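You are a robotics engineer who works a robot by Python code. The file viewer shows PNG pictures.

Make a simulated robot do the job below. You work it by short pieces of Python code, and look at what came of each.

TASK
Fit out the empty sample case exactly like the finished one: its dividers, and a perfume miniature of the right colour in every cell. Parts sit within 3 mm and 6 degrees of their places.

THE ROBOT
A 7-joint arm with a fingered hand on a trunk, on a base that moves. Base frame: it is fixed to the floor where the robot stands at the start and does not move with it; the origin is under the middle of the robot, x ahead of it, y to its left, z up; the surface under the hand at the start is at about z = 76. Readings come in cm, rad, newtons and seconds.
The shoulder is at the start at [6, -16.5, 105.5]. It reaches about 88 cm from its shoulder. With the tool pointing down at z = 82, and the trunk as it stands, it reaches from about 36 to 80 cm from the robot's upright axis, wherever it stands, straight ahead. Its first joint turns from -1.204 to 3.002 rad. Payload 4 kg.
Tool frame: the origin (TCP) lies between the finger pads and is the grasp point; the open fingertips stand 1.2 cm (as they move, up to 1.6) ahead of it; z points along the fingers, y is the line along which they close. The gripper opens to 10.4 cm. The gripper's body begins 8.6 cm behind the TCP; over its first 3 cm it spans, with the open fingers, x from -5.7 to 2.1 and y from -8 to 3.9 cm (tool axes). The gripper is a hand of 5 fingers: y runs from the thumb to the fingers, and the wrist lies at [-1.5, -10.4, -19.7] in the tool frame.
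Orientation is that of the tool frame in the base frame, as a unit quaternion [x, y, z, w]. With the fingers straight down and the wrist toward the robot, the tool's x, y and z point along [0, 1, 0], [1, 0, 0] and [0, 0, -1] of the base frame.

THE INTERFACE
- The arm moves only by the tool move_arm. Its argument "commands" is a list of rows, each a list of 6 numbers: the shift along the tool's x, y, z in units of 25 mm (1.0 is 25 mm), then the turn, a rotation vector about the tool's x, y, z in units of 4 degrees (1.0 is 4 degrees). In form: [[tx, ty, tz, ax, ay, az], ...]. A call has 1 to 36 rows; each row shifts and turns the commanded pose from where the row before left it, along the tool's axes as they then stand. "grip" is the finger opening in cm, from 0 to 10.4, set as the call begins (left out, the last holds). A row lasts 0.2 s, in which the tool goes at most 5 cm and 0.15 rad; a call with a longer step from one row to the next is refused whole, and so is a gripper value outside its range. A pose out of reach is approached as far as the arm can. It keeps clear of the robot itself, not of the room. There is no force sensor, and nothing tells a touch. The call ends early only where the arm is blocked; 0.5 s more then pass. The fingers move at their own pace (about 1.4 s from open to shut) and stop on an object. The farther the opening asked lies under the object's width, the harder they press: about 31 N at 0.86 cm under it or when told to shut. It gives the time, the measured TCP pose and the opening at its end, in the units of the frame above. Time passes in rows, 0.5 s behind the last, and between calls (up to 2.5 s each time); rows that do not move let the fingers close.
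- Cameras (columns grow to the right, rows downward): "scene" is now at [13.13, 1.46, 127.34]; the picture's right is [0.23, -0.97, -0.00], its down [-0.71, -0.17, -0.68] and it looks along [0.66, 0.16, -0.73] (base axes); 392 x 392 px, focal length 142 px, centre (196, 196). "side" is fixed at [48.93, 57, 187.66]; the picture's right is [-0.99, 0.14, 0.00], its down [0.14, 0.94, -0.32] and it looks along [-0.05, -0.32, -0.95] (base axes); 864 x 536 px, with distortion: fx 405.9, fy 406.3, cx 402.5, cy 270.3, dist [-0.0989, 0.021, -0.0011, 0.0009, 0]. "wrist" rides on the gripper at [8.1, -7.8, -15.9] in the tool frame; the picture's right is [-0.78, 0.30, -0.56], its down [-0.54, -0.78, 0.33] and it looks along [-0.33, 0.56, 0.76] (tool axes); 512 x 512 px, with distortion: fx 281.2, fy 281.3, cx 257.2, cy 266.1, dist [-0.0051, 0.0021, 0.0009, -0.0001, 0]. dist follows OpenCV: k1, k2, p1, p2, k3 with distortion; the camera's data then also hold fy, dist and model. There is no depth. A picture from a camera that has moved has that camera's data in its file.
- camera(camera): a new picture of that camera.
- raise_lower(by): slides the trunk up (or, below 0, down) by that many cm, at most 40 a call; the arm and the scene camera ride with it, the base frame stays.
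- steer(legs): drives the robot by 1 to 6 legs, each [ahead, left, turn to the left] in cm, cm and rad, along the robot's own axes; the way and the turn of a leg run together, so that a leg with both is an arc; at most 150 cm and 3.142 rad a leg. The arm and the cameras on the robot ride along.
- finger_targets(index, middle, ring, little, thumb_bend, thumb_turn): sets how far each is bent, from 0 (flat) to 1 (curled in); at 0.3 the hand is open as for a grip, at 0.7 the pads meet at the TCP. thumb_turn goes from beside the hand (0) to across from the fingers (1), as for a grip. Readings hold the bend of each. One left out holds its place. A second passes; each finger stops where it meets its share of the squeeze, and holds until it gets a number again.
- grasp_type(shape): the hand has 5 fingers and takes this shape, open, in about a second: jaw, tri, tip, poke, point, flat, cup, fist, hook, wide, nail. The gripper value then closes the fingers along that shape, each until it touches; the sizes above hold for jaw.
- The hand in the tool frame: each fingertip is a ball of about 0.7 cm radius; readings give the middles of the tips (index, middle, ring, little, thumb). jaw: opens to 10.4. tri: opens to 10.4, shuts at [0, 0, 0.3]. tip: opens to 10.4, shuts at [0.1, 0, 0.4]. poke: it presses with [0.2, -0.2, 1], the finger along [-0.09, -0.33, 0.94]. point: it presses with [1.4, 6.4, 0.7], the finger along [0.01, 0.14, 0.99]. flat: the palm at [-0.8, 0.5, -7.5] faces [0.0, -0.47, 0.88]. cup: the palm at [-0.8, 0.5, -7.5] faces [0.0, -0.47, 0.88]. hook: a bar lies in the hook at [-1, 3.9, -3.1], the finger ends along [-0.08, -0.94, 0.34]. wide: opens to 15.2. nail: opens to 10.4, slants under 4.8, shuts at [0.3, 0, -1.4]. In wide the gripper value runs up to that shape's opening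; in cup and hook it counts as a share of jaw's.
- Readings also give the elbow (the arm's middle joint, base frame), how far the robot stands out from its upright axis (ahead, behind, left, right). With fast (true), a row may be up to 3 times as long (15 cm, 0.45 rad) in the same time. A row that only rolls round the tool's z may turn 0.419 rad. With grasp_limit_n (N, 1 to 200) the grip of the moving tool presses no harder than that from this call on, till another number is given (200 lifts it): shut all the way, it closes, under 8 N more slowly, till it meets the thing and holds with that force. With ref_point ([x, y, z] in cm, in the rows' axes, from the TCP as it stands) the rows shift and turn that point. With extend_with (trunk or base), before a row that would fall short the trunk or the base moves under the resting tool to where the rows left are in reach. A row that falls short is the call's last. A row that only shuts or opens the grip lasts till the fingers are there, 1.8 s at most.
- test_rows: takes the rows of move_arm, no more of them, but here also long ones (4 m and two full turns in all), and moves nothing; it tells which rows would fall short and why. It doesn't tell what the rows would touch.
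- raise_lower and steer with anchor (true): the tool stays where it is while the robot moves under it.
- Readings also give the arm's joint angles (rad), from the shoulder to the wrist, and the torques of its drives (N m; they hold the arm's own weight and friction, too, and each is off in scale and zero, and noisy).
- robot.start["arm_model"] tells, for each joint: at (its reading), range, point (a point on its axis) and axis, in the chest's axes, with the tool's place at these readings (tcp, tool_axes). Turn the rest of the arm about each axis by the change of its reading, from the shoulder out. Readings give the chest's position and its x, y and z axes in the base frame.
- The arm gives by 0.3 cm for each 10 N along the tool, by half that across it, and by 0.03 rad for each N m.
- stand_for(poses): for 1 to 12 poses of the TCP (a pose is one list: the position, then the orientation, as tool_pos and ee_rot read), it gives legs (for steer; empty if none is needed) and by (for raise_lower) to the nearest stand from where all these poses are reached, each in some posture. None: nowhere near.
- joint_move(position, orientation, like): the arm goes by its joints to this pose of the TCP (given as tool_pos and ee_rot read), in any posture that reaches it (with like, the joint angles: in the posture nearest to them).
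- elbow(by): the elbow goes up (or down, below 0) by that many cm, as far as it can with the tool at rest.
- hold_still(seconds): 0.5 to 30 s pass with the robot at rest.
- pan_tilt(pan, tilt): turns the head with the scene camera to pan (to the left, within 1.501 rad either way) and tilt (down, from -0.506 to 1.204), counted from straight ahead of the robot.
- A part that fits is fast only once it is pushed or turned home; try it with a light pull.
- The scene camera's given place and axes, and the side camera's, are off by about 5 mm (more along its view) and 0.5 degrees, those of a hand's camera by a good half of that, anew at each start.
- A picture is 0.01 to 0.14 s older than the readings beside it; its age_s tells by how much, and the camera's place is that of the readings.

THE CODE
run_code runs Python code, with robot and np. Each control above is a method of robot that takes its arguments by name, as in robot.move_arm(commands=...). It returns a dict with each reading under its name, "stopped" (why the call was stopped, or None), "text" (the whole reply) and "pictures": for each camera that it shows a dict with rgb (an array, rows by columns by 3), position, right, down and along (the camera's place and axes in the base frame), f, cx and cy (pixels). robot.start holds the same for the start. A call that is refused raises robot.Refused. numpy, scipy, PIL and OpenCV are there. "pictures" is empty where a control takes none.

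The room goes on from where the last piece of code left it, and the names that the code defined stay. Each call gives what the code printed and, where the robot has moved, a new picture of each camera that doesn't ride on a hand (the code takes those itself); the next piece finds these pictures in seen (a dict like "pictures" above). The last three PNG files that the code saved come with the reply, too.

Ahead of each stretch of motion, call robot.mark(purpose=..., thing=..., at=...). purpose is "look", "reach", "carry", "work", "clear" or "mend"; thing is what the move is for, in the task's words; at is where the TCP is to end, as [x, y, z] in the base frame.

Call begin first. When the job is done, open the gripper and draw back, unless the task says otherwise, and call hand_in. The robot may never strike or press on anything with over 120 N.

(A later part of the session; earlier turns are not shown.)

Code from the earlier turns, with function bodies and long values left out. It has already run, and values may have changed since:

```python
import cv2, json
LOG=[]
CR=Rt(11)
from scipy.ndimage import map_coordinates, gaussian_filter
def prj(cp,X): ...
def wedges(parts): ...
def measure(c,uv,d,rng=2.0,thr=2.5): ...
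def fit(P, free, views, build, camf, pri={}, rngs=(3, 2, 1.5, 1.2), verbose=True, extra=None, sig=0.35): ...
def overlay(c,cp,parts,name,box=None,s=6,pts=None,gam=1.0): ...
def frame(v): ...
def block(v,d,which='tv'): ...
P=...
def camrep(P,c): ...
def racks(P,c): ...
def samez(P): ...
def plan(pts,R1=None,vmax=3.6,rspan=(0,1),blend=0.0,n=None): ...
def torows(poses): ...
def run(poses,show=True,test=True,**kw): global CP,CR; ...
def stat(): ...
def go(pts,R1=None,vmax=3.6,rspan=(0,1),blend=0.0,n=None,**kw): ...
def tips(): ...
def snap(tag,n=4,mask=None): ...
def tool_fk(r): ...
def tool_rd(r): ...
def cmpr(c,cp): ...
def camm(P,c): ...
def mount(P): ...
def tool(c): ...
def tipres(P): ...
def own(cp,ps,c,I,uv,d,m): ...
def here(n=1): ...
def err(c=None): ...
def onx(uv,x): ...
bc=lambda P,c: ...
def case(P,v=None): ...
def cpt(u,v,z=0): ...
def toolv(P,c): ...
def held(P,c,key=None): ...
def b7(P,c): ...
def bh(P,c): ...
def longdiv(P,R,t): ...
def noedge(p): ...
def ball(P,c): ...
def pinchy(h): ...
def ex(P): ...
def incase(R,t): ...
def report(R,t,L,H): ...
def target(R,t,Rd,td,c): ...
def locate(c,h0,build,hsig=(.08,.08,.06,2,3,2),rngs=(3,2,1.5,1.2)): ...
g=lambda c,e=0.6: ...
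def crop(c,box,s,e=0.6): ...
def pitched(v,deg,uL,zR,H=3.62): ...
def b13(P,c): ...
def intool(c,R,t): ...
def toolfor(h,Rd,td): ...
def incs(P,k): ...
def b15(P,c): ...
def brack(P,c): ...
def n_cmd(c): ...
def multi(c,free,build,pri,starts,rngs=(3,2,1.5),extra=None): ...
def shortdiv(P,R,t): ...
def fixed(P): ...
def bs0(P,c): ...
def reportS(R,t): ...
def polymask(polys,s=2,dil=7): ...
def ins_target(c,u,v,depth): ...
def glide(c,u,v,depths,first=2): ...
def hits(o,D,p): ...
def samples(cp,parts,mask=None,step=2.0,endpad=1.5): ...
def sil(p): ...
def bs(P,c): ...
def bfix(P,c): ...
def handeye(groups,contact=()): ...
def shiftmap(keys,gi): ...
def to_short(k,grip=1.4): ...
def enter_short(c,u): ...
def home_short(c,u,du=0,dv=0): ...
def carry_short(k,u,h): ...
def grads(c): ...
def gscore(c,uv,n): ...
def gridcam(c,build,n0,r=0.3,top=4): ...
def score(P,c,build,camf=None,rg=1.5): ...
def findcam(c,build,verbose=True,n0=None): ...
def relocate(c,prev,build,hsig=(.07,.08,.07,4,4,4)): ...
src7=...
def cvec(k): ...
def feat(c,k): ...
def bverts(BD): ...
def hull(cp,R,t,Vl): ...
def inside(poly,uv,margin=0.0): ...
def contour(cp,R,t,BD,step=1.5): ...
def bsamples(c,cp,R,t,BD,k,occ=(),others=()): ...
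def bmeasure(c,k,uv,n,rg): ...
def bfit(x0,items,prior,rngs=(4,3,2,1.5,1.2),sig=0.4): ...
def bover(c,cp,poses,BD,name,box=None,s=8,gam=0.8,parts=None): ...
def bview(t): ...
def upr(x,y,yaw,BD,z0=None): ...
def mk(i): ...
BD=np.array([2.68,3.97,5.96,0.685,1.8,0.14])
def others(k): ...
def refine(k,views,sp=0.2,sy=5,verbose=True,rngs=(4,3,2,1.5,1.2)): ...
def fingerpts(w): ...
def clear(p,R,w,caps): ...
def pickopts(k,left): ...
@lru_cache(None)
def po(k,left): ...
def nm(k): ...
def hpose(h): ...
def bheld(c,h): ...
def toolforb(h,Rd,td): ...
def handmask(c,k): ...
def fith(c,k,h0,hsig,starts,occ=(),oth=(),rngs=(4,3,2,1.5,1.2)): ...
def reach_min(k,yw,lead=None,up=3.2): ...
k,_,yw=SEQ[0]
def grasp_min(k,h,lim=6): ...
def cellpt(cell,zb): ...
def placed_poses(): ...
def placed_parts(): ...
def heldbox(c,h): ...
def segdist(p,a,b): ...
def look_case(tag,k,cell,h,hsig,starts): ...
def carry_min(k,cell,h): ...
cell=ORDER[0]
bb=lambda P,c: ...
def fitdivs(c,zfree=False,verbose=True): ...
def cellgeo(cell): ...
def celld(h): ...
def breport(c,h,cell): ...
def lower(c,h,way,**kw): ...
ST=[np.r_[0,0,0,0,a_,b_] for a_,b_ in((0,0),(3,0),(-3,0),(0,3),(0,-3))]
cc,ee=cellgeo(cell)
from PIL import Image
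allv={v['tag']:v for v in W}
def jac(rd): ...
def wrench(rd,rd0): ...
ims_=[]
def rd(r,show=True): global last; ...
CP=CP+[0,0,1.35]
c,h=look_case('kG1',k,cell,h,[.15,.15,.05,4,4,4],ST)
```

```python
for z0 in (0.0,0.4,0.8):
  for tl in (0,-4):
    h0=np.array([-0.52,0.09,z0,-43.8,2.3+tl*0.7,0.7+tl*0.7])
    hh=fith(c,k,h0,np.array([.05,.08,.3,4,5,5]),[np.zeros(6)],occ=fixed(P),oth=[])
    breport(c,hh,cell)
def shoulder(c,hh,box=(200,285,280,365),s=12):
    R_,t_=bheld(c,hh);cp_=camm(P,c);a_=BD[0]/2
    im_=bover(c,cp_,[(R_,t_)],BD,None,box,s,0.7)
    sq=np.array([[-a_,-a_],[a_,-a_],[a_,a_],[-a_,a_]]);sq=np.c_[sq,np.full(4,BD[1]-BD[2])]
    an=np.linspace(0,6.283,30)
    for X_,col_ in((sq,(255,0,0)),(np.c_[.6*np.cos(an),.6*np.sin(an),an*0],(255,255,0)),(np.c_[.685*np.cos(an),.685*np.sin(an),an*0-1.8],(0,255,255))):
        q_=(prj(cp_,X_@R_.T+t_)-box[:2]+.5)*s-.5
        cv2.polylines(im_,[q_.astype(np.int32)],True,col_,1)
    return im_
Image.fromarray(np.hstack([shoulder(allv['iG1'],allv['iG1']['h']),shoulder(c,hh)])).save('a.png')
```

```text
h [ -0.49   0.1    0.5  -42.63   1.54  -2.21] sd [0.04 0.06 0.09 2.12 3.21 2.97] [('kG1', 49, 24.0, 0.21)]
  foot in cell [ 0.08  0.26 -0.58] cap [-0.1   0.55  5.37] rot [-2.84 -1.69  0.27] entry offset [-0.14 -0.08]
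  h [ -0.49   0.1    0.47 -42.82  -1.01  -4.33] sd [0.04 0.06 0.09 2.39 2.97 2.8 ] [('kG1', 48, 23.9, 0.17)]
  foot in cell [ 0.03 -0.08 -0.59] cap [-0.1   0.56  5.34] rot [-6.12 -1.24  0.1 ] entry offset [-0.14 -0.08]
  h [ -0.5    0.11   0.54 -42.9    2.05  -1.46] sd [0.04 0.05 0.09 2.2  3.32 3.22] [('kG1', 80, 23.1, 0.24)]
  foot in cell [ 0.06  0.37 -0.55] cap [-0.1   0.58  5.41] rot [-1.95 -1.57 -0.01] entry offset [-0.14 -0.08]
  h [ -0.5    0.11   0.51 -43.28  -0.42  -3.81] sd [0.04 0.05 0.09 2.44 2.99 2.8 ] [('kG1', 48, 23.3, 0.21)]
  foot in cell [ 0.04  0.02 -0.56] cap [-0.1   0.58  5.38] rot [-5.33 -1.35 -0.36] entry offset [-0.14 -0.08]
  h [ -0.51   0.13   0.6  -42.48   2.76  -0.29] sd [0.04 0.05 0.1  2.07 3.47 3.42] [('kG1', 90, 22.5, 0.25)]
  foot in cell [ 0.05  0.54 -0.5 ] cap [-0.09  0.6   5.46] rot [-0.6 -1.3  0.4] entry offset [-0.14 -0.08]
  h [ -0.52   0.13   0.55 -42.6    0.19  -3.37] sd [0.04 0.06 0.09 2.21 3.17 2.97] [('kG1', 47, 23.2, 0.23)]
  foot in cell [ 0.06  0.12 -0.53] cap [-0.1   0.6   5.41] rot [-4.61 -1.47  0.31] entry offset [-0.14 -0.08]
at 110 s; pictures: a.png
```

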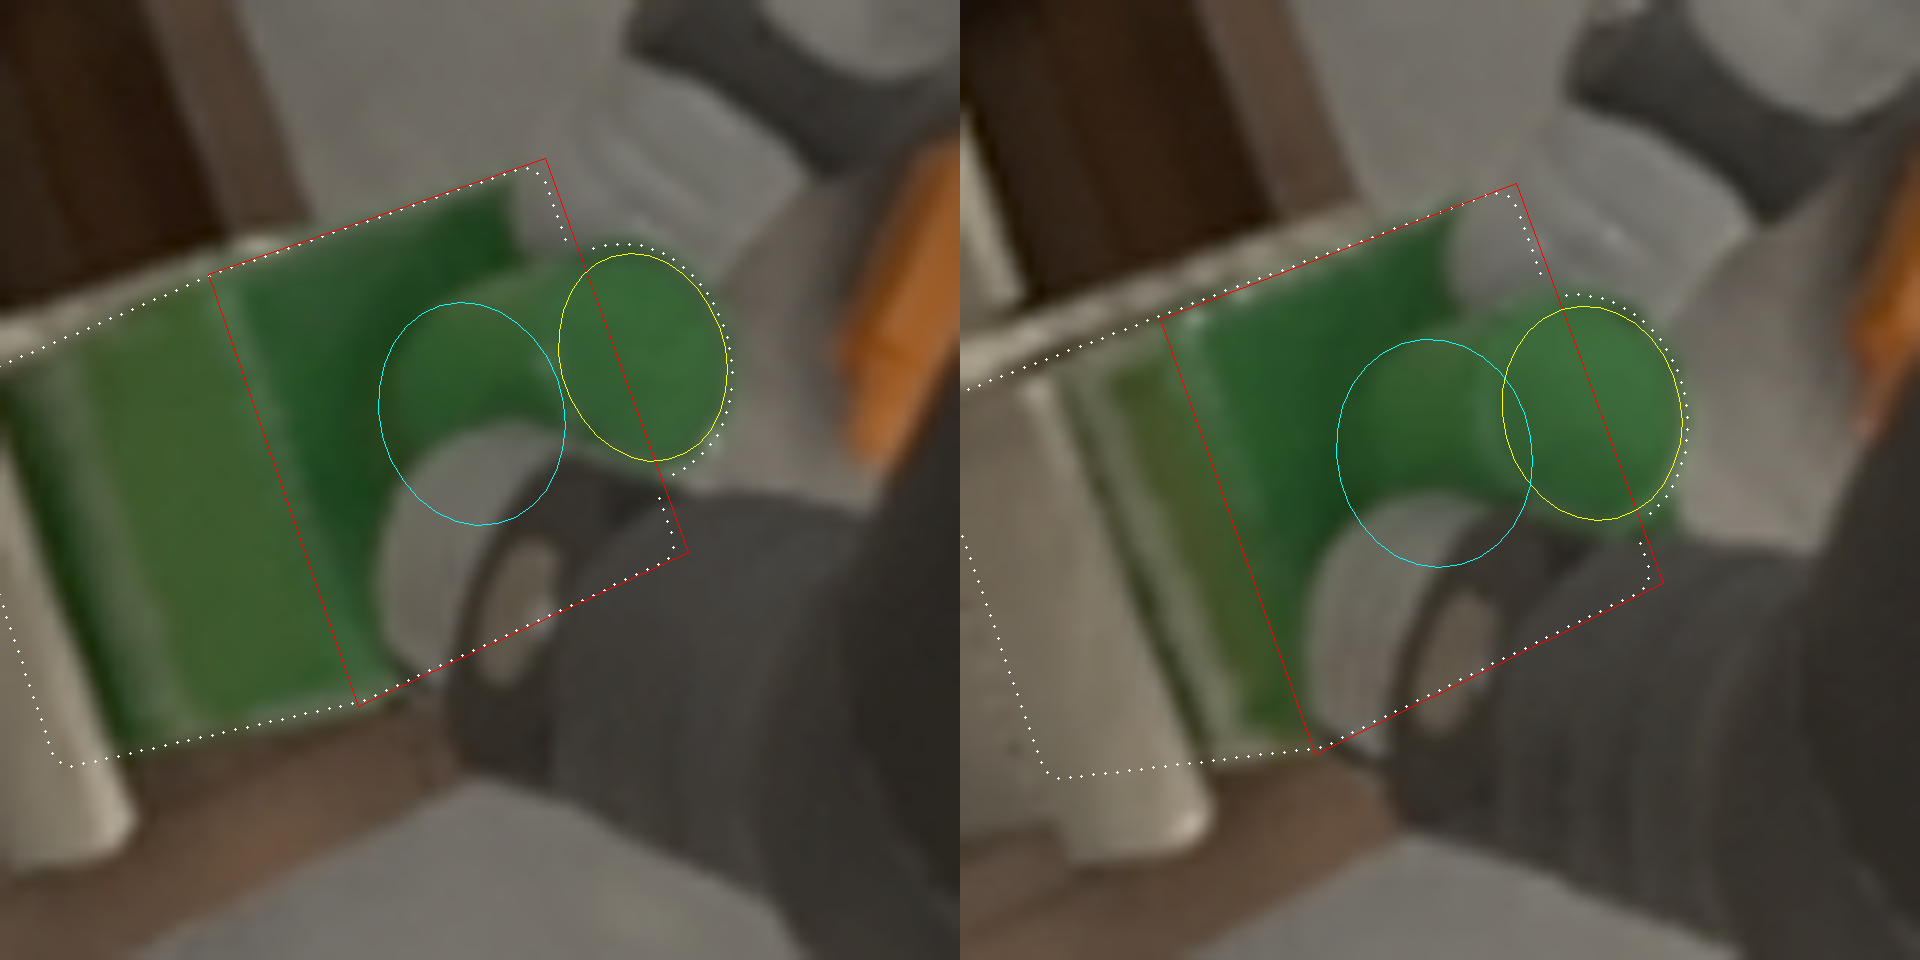

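```python
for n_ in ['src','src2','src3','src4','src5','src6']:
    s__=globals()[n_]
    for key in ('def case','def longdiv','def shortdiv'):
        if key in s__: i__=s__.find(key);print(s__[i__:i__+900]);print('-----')
ims_=[]
for t,pt in [('w9',(6.5,-3.8,-0.5)),('w16',(6.5,-3.8,-0.5)),('hS3',(-6.5,-4,-0.5)),('hS2',(-6.5,-4,-0.5)),('hS1c',(-6.5,-4,-0.5)),('kG1',(-3,-4,-0.5))]:
    v=allv.get(t,c);cp_=camm(P,v);q_=prj(cp_,np.array([cpt(*pt)]))[0].astype(int)
    x_,y_=q_;print(t,q_)
    sub=v['rgb'][max(y_-30,0):y_+30,max(x_-30,0):x_+30]
    ims_.append(np.array(Image.fromarray(np.clip(330*(sub/255)**0.5,0,255).astype(np.uint8)).resize((600,600),Image.BICUBIC)))
Image.fromarray(np.vstack([np.hstack(ims_[:3]),np.hstack(ims_[3:])])).save('b.png')
```

```text
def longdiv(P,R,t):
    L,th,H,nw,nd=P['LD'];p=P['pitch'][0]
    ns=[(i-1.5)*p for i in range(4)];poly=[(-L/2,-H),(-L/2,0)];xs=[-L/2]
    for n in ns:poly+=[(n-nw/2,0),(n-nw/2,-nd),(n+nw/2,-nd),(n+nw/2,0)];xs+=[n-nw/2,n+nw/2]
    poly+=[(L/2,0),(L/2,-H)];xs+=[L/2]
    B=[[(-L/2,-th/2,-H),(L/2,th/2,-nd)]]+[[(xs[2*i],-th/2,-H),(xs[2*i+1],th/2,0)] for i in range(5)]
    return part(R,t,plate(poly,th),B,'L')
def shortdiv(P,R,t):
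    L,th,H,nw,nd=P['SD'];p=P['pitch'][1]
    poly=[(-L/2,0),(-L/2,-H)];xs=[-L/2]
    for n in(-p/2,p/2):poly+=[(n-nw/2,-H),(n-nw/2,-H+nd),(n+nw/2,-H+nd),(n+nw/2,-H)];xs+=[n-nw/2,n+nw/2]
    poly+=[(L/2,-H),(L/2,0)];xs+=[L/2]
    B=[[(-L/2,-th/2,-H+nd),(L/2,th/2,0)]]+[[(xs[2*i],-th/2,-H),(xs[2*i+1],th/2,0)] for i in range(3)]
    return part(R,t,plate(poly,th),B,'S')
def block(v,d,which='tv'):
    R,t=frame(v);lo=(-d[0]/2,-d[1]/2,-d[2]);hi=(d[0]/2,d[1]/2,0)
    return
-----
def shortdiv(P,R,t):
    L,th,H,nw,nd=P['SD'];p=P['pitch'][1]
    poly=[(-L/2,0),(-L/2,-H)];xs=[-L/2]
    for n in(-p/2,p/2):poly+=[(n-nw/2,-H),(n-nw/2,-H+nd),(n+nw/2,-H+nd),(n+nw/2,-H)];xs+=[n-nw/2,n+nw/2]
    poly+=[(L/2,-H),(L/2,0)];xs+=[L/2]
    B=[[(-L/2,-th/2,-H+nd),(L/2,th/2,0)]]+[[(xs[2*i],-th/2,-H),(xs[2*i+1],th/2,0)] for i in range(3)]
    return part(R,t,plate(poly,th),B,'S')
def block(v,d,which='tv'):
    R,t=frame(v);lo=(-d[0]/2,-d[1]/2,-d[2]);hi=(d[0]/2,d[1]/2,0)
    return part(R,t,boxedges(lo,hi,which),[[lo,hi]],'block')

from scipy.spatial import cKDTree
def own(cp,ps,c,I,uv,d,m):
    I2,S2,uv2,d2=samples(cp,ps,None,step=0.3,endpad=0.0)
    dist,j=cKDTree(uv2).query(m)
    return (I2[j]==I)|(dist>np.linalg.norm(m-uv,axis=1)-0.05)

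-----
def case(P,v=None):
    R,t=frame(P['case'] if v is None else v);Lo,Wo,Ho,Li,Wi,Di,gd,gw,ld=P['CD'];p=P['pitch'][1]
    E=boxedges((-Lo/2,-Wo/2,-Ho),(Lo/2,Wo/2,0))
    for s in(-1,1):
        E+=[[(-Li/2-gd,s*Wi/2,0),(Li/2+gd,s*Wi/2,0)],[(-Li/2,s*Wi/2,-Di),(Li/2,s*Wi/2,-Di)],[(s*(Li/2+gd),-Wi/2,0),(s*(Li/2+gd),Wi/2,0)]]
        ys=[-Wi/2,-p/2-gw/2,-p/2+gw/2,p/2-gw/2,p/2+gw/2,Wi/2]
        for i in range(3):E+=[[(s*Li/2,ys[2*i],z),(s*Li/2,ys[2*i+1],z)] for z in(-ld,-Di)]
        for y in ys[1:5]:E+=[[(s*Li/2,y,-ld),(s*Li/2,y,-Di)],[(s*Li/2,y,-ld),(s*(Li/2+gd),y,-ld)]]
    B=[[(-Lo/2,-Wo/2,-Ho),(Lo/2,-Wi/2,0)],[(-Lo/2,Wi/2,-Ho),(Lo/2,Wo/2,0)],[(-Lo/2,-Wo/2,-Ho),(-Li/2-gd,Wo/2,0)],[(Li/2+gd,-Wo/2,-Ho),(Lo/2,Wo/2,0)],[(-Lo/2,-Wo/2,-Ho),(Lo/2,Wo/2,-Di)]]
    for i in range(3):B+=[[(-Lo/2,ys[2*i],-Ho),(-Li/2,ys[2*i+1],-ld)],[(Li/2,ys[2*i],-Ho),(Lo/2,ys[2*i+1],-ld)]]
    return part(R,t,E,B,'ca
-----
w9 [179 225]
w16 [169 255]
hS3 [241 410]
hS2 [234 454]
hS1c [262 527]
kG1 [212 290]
at 110 s; pictures: b.png
```

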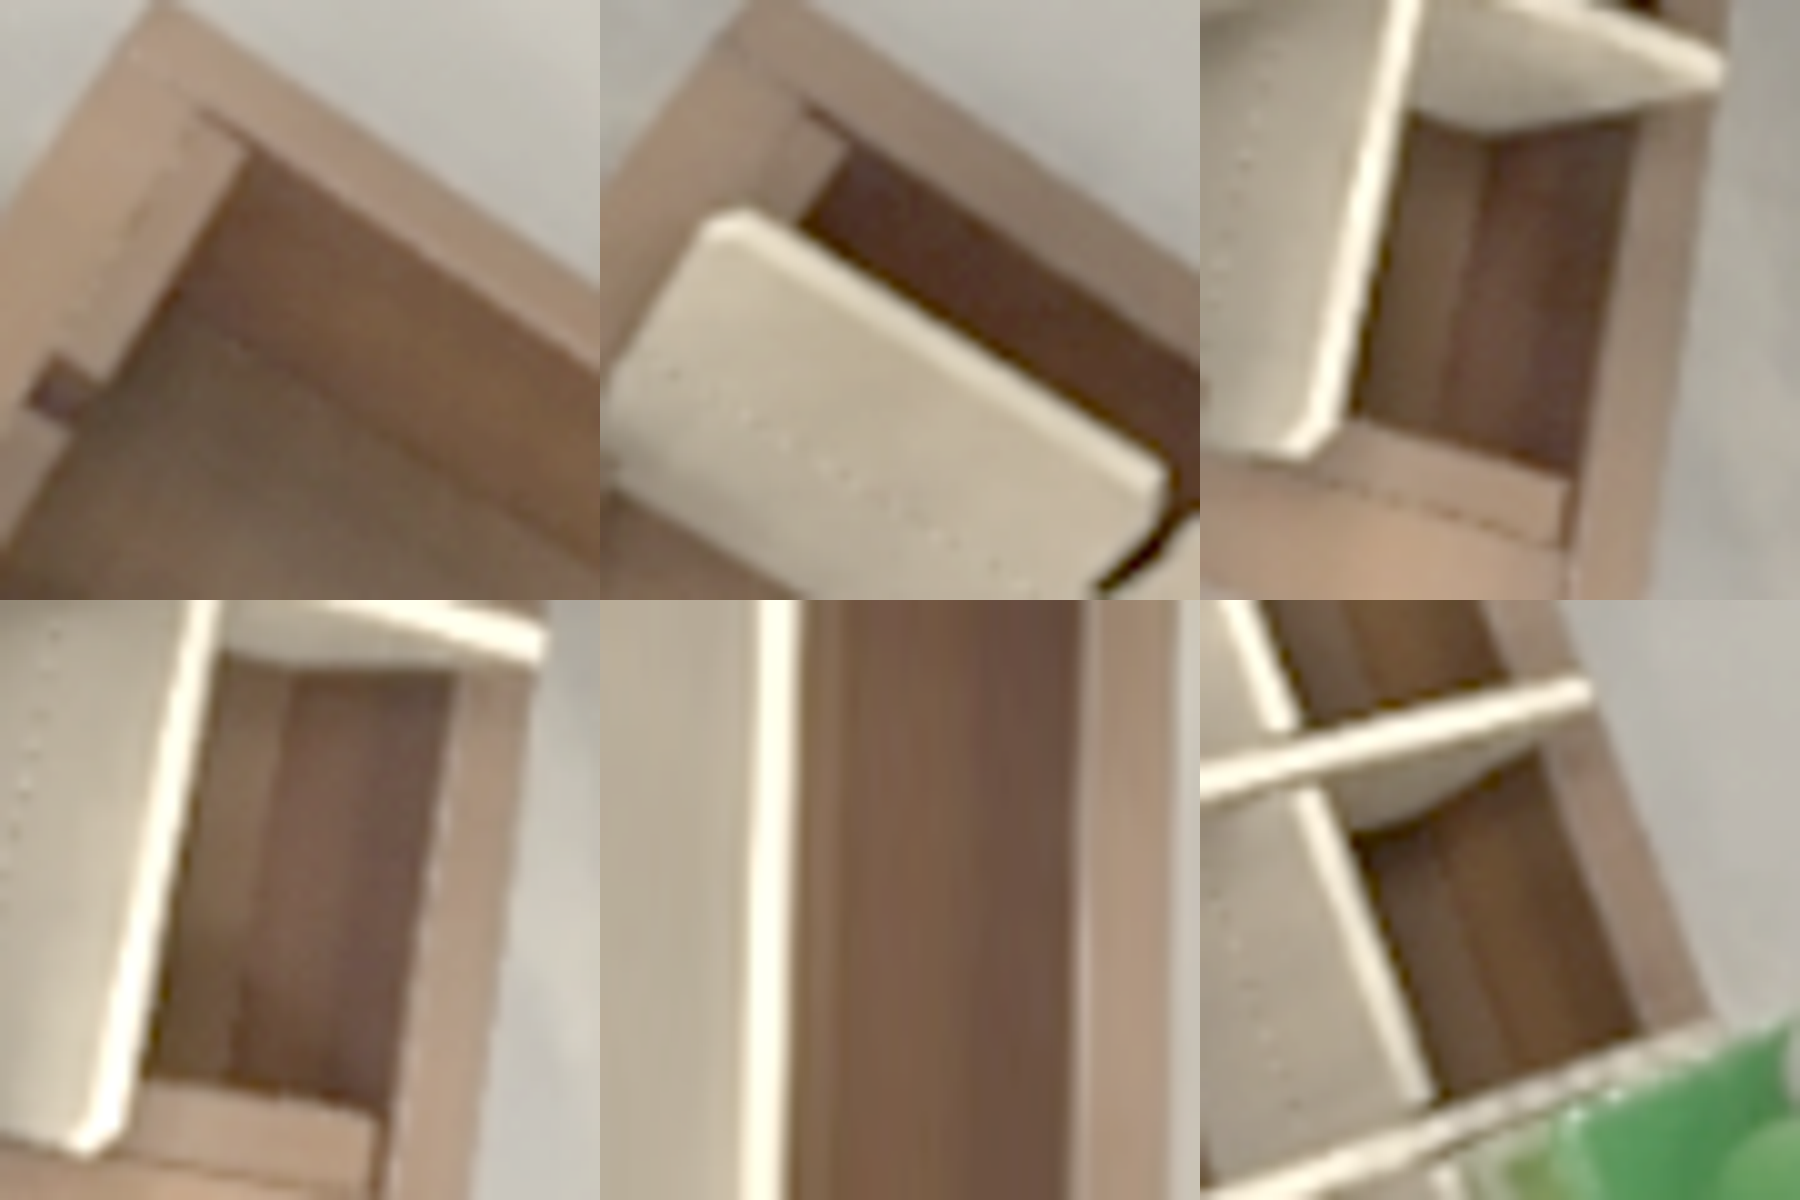

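```python
def vprof(c,u0,u1,v0,v1,z=1.32,ch=0):
    cp_=camm(P,c);vs_=np.arange(v0,v1,-0.02);out=[]
    for u_ in np.linspace(u0,u1,15):
        uv_=prj(cp_,np.array([cpt(u_,v_,z) for v_ in vs_]))
        out.append([map_coordinates(c['rgb'][...,j_].astype(float),[uv_[:,1],uv_[:,0]],order=3) for j_ in range(3)])
    return vs_,np.mean(out,0)
img=np.full((900,1100,3),255,np.uint8)
for n_,cv_ in enumerate([allv['hG1'],allv['iG1'],c]):
    vs_,pr_=vprof(cv_,-6.9,-5.3,-1.0,-3.6)
    for j_,col_ in enumerate([(255,0,0),(0,160,0),(0,0,255)]):
        cv2.polylines(img,[np.c_[(-1.0-vs_)*400+30,290+300*n_-pr_[j_]*1.6].astype(np.int32)],False,col_,1)
for v_ in np.arange(-1.0,-3.6,-0.2):
    x_=int((-1.0-v_)*400+30);cv2.line(img,(x_,0),(x_,899),(220,220,220),1);cv2.putText(img,'%.1f'%v_,(x_-15,15),0,0.45,(0,0,0))
Image.fromarray(img).save('a.png')
Image.fromarray(np.hstack([shoulder(allv['hG1'],allv['hG1']['h'],(180,280,270,370),11)])).save('b.png')
print(allv['hG1']['h'],allv['hG1']['bw'],allv['iG1']['bw'])
```

```text
[ -0.09   0.05   0.39 -43.47   0.96   0.83] (array([-0.06,  0.28,  1.91]), array([ 0.7 , -0.58, -0.08])) (array([0.05, 0.03, 0.23]), array([ 0.88, -0.91,  0.09]))
at 110 s; pictures: a.png, b.png
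```

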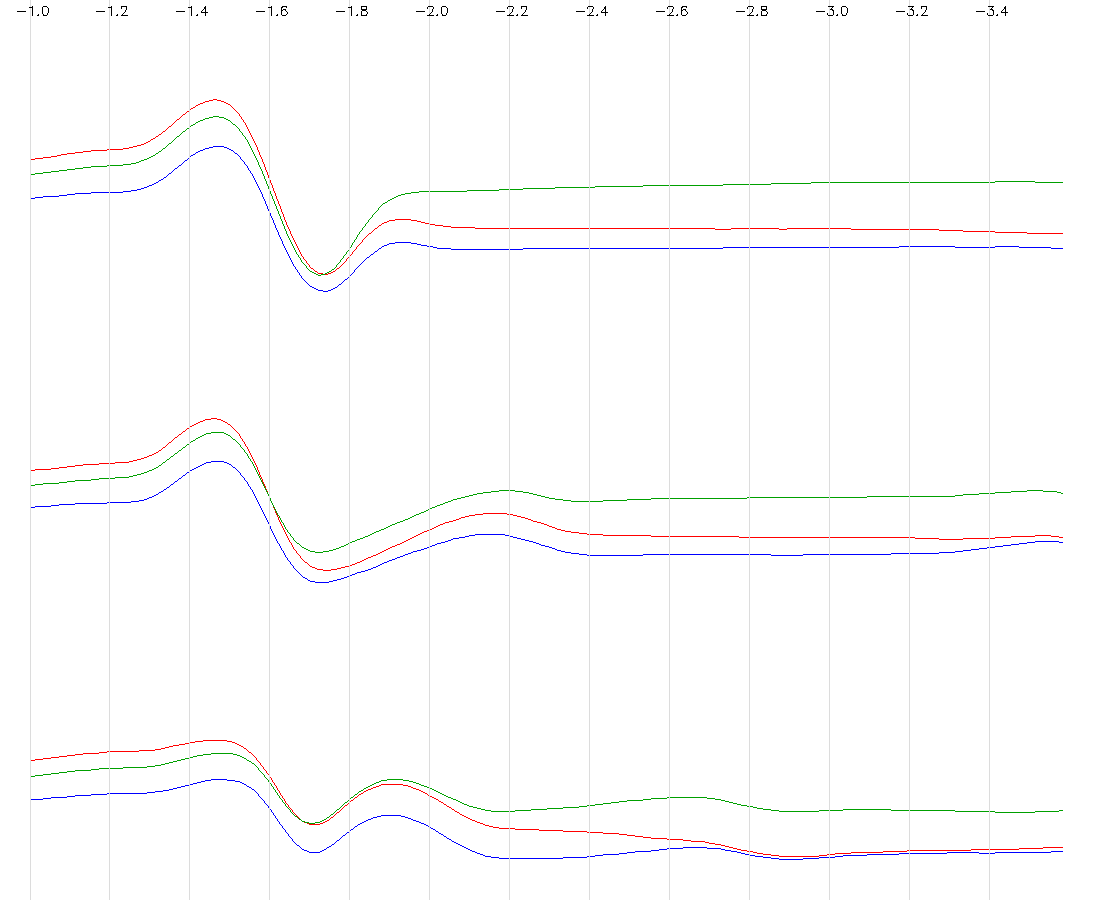

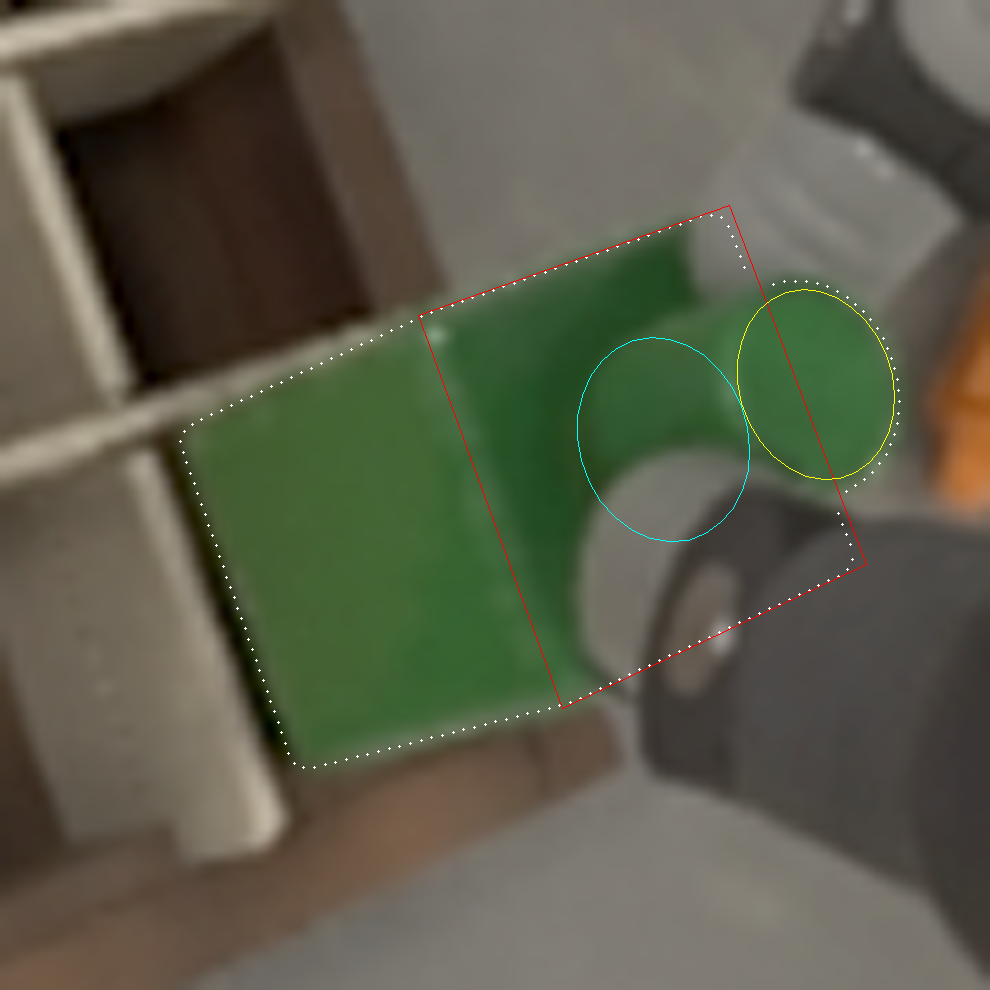

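```python
robot.mark(purpose='mend',thing=nm(k),at=list(CP+[0,0,0.8]))
run([(CP+[0,0,0.45],CR),(CP+[0,0,0.8],CR)],test=False,show=False)
def state(ref=None):
    print('dev',np.array(last['tool_pos'])-CP,'open',last['opening'],'tips',last['fingertips'][0],last['fingertips'][4],'F',wrench(last,ref)[0] if ref else '')
state(allv['iG1']['rd'])
def pinchc():
    f_=np.array(last['fingertips']);m_=(f_[0]+f_[4])/2;return np.array([m_[1]+0.03,m_[0]+0.02])
h=np.r_[pinchc()-[0.06,0],0.65,-43,-1,-4]
c,h=look_case('lG1',k,cell,h,[.06,.07,.15,3,4,4],ST)
def plotprof(cs_,cell,name='c.png'):
    cc_,_=cellgeo(cell);vn=cc_[1]+1.45
    img=np.full((250*len(cs_),1100,3),255,np.uint8)
    for d_ in np.arange(-0.6,2.0,0.2):
        x_=int((d_+0.6)*400+30);cv2.line(img,(x_,0),(x_,img.shape[0]),(220,220,220),1);cv2.putText(img,'%.2f'%(vn-d_),(x_-20,15),0,0.45,(0,0,0))
    for n_,cv_ in enumerate(cs_):
        vs_,pr_=vprof(cv_,cc_[0]-0.8,cc_[0]+0.8,vn+0.6,vn-2.0)
        for j_,col_ in enumerate([(255,0,0),(0,160,0),(0,0,255)]):
            cv2.polylines(img,[np.c_[(vn+0.6-vs_)*400+30,245+250*n_-pr_[j_]*1.3].astype(np.int32)],False,col_,1)
    Image.fromarray(img).save(name)
plotprof([c],cell)
Image.fromarray(shoulder(c,h,(190,280,280,370),11)).save('a.png')
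```

```text
dev [ 0.11  0.02 -0.08] open 0.83 tips [0.16, 0.83, 0.37] [0.03, -1.62, 0.31] F [ 2.12 -0.4  -2.32]
  cam score 359 [-0.34 -0.09 -0.16  0.47 -0.26 -0.96] tool-cmd [-0.2  -0.13 -0.1 ]
  h [ -0.41   0.13   0.65 -42.24  -3.16  -2.21] sd [0.05 0.06 0.09 1.92 2.67 3.06] [('lG1', 50, 17.9, 0.23)]
  foot in cell [-0.28 -0.22 -0.01] cap [-0.09  0.38  5.92] rot [-5.81  1.9   0.68] entry offset [-0.14 -0.08]
at 111 s; pictures: scene, side, c.png, a.png
```

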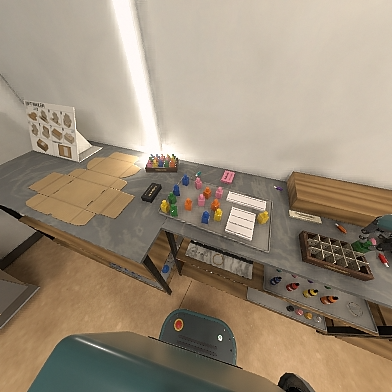

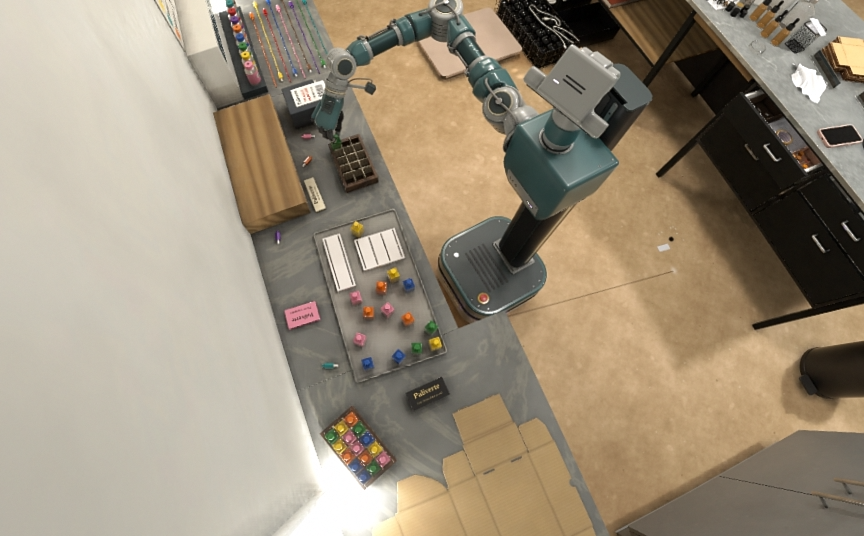

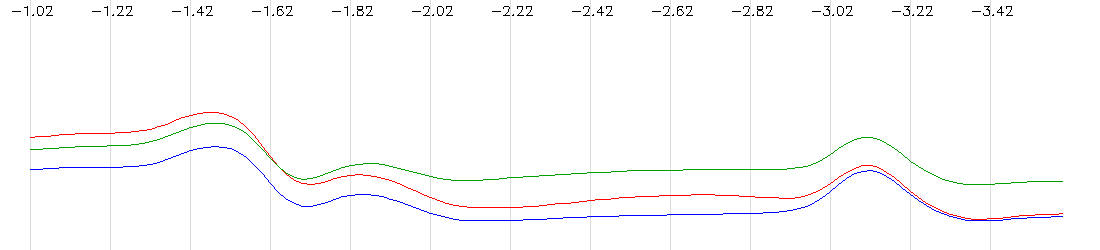

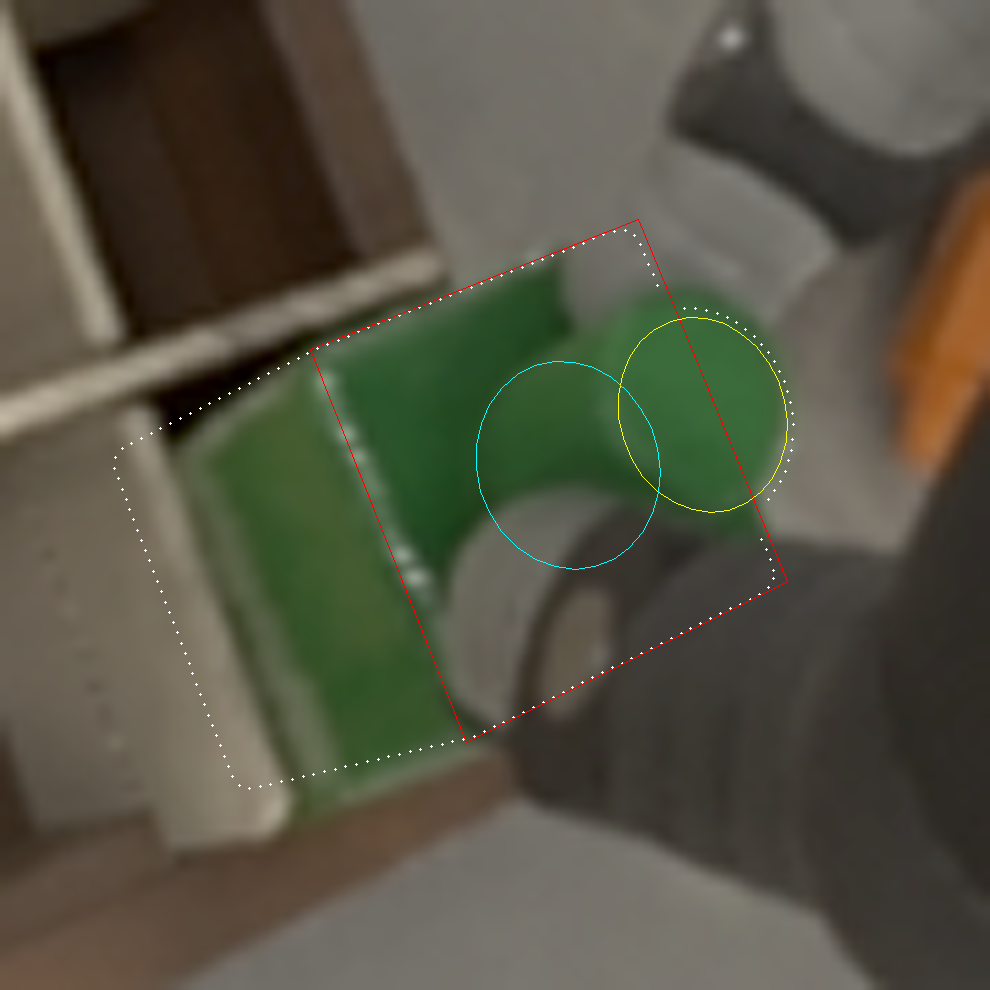

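```python
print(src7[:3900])
h0=np.r_[pinchc(),0.65,-43,-5,0]
res_=[]
for a_ in (-3,-7,-11):
    for b_ in (-4,0,4):
        hh=fith(c,k,np.r_[h0[:4],a_,b_],np.array([.08,.1,.15,4,6,6]),[np.zeros(6)],occ=fixed(P),oth=[]);breport(c,hh,cell);res_.append(hh)
```

```text
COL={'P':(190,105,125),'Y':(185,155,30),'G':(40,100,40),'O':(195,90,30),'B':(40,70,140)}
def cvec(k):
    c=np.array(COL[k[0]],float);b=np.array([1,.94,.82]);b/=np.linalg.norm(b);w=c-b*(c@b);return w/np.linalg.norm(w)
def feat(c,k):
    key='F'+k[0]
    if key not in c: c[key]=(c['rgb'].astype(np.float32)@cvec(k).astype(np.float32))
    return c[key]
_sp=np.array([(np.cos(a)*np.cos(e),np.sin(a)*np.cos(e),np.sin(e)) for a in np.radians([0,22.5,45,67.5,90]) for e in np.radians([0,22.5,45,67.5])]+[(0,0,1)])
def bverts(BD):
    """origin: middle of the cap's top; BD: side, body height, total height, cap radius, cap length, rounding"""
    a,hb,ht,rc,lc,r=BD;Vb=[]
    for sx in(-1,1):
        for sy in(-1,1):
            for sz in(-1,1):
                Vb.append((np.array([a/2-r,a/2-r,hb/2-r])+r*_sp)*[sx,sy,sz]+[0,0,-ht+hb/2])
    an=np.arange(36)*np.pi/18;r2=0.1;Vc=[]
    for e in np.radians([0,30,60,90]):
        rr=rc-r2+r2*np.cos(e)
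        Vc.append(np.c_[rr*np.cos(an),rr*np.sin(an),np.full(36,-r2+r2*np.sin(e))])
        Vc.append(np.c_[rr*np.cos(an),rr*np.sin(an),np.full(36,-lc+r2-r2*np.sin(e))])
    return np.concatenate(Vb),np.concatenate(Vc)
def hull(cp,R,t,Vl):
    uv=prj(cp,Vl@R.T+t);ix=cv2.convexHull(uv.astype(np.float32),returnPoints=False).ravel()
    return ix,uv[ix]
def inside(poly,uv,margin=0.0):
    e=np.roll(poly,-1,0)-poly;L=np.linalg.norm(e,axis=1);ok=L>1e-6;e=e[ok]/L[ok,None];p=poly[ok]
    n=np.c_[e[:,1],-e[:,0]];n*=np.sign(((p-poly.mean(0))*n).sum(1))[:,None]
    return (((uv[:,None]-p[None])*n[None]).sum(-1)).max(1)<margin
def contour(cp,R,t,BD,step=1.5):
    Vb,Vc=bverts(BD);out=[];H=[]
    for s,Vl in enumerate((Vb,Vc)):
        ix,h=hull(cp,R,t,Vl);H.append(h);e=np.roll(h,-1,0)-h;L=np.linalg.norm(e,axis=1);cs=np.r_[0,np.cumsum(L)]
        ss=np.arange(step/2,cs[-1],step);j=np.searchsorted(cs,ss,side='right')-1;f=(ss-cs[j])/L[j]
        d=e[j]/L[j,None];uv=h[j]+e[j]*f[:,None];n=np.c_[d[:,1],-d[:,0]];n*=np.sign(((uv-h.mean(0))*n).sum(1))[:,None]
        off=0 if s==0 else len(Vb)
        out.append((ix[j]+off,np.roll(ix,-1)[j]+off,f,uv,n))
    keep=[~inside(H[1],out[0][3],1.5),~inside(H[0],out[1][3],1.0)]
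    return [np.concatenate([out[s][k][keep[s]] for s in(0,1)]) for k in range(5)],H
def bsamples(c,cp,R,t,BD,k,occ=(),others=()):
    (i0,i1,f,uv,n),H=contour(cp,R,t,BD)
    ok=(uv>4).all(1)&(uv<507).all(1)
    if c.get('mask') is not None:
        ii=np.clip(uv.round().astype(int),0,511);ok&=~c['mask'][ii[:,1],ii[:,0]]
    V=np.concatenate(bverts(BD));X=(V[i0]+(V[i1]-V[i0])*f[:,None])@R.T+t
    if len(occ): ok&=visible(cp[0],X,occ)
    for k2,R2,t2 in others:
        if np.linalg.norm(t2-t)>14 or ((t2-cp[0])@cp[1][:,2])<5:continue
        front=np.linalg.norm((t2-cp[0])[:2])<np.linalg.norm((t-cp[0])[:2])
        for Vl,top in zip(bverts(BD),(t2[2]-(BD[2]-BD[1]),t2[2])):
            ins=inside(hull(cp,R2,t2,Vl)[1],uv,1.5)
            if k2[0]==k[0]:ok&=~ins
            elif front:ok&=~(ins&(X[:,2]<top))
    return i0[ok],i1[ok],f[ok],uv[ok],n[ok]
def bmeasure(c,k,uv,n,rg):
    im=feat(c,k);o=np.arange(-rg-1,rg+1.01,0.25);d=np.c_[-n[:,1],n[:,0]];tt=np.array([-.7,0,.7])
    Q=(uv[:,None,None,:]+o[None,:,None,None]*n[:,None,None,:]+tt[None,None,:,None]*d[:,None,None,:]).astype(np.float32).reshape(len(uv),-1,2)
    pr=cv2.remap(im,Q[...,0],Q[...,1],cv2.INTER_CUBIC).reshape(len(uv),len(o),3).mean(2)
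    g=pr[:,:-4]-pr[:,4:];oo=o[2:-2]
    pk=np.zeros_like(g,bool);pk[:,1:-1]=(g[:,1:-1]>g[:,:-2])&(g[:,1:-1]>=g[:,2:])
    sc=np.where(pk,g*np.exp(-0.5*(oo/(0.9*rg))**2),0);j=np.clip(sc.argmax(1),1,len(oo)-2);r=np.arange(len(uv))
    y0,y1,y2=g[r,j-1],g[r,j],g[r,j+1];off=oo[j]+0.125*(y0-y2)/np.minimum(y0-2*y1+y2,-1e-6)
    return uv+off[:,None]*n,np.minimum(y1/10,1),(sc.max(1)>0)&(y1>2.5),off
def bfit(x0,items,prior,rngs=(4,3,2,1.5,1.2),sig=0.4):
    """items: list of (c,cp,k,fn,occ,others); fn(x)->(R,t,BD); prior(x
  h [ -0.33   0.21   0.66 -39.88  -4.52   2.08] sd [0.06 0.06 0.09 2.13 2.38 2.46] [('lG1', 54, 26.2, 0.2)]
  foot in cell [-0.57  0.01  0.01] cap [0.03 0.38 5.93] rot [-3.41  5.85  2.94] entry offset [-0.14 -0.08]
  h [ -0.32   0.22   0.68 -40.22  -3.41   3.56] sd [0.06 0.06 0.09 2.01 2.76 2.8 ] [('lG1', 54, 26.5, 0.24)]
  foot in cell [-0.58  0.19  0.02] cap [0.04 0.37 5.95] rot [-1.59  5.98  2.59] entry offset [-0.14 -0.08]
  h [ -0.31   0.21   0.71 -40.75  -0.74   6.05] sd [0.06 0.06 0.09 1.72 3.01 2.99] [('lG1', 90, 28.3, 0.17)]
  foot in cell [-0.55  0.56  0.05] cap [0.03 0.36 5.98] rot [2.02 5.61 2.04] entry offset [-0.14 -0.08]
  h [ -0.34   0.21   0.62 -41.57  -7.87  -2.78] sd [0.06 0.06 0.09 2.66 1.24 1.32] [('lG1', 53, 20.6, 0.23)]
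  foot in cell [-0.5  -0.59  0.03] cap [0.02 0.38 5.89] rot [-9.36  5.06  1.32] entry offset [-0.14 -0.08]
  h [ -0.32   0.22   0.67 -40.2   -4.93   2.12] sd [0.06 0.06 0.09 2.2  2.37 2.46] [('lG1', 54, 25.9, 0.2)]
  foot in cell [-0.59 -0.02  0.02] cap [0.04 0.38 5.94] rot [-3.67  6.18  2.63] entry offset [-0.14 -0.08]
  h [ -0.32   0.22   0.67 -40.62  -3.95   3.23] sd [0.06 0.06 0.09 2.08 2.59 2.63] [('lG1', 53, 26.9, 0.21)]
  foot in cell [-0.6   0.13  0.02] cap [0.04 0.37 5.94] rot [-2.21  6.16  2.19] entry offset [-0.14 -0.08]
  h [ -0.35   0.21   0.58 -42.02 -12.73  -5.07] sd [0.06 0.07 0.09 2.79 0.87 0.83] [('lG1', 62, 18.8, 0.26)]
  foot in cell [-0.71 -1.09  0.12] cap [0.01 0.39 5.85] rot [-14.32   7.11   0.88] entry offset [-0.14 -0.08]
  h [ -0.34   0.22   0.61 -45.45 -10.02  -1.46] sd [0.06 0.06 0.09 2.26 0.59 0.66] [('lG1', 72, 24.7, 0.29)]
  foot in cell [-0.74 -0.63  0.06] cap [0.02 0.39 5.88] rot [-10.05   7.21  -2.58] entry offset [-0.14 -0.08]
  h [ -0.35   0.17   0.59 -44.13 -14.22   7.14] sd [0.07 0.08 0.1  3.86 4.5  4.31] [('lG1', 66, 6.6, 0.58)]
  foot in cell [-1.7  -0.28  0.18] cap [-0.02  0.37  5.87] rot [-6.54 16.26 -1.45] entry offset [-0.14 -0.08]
at 111 s; pictures: none, as the robot has not moved
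```

```python
h=res_[0].copy();c['h']=h
robot.mark(purpose='mend',thing=nm(k),at=list(CP+[0,0,0.3]))
lower(c,h,[(cc+[0.0,0.05],0.4),(cc+[0.08,0.08],0.3)])
state(allv['iG1']['rd'])
c,h=look_case('mG1',k,cell,h,[.06,.07,.06,3,3,3],ST)
plotprof([c],cell)
Image.fromarray(shoulder(c,h,(190,280,280,370),11)).save('a.png')
```

```text
dev [ 0.19 -0.02  0.02] open 0.81 tips [0.16, 0.83, 0.37] [-0.05, -1.58, 0.42] F [ 2.01  0.11 -1.21]
  cam score 343 [-0.32 -0.15 -0.13  0.43 -0.18 -0.81] tool-cmd [-0.15 -0.19 -0.1 ]
  h [ -0.32   0.23   0.67 -40.09  -3.95   2.37] sd [0.04 0.04 0.05 1.73 1.59 1.7 ] [('mG1', 54, 29.4, 0.21)]
  foot in cell [0.06 0.08 0.32] cap [0.03 0.04 6.28] rot [ 0.33 -0.3   0.2 ] entry offset [-0.14 -0.08]
at 111 s; pictures: scene, side, c.png, a.png
```

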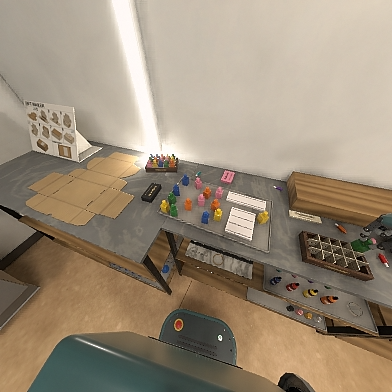

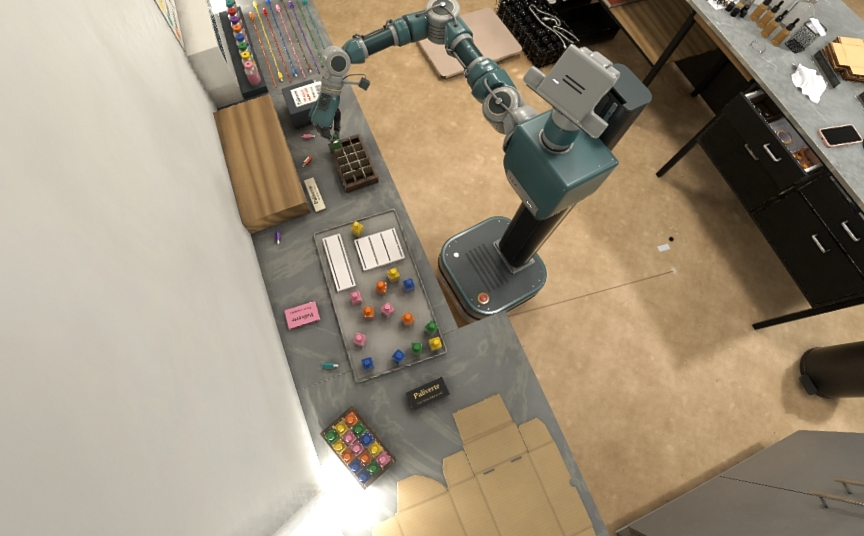

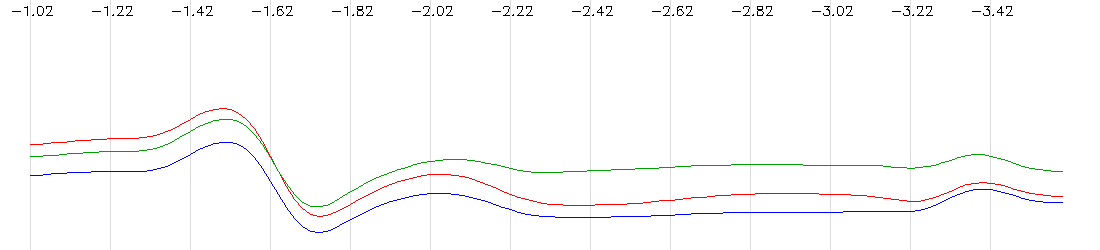

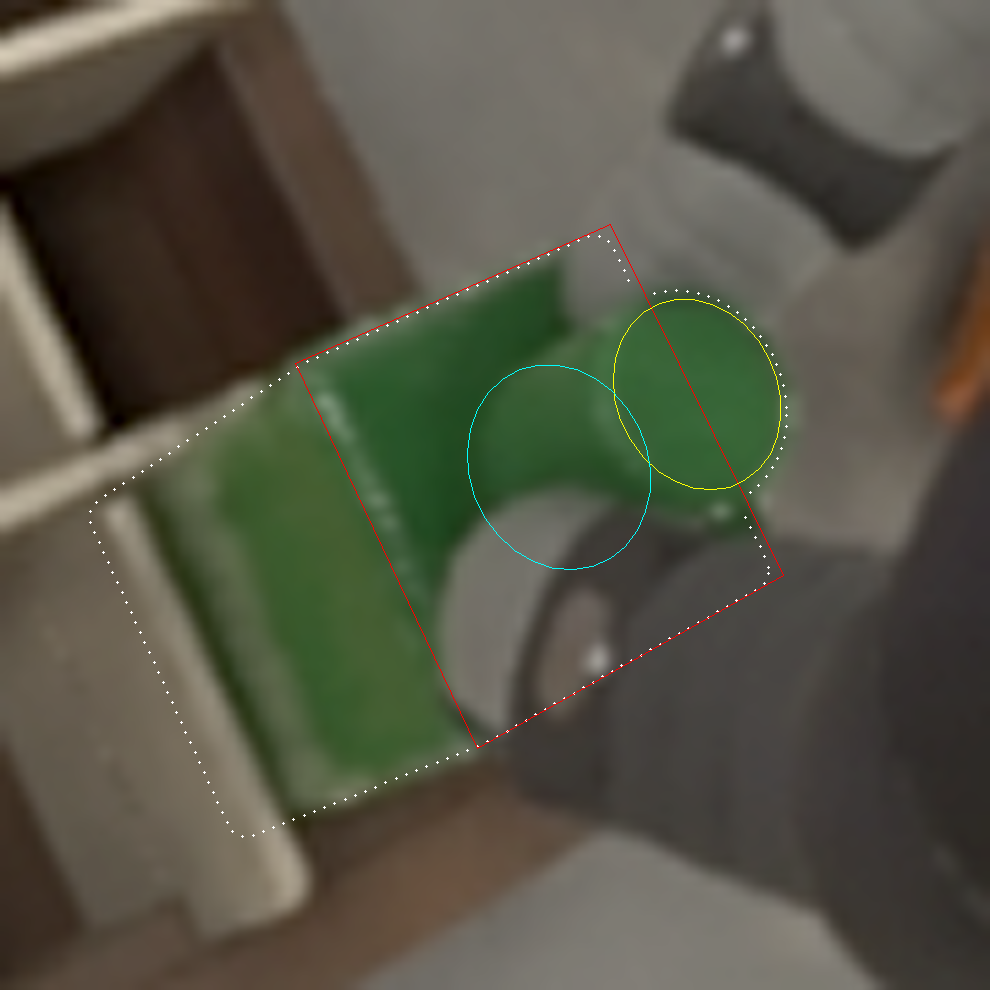

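```python
ref=LOG[-1]
robot.mark(purpose='carry',thing=nm(k),at=list(CP-[0,0,2.6]))
tv=cc+[0.05,0.19]
lower(c,h,[(tv,0.25),(tv,-0.1),(tv,-0.6)])
state(ref)
c,h=look_case('nG1',k,cell,h,[.06,.07,.06,3,3,3],ST[:1])
plotprof([c],cell)
Image.fromarray(shoulder(c,h,(190,280,280,370),11)).save('a.png')
```

```text
dev [ 0.11 -0.09 -0.18] open 0.81 tips [0.16, 0.83, 0.37] [-0.05, -1.58, 0.42] F [-1.84 -0.8   1.41]
  cam score 347 [-0.37 -0.06 -0.    0.39  0.05 -0.97] tool-cmd [-0.23 -0.18 -0.1 ]
  h [ -0.33   0.23   0.67 -40.73  -3.82   2.8 ] sd [0.04 0.04 0.05 1.64 1.9  2.01] [('nG1', 54, 23.9, 0.21)]
  foot in cell [ 0.05  0.33 -0.6 ] cap [0.08 0.27 5.36] rot [ 0.57  0.34 -0.9 ] entry offset [-0.14 -0.08]
at 112 s; pictures: scene, side, c.png, a.png
```

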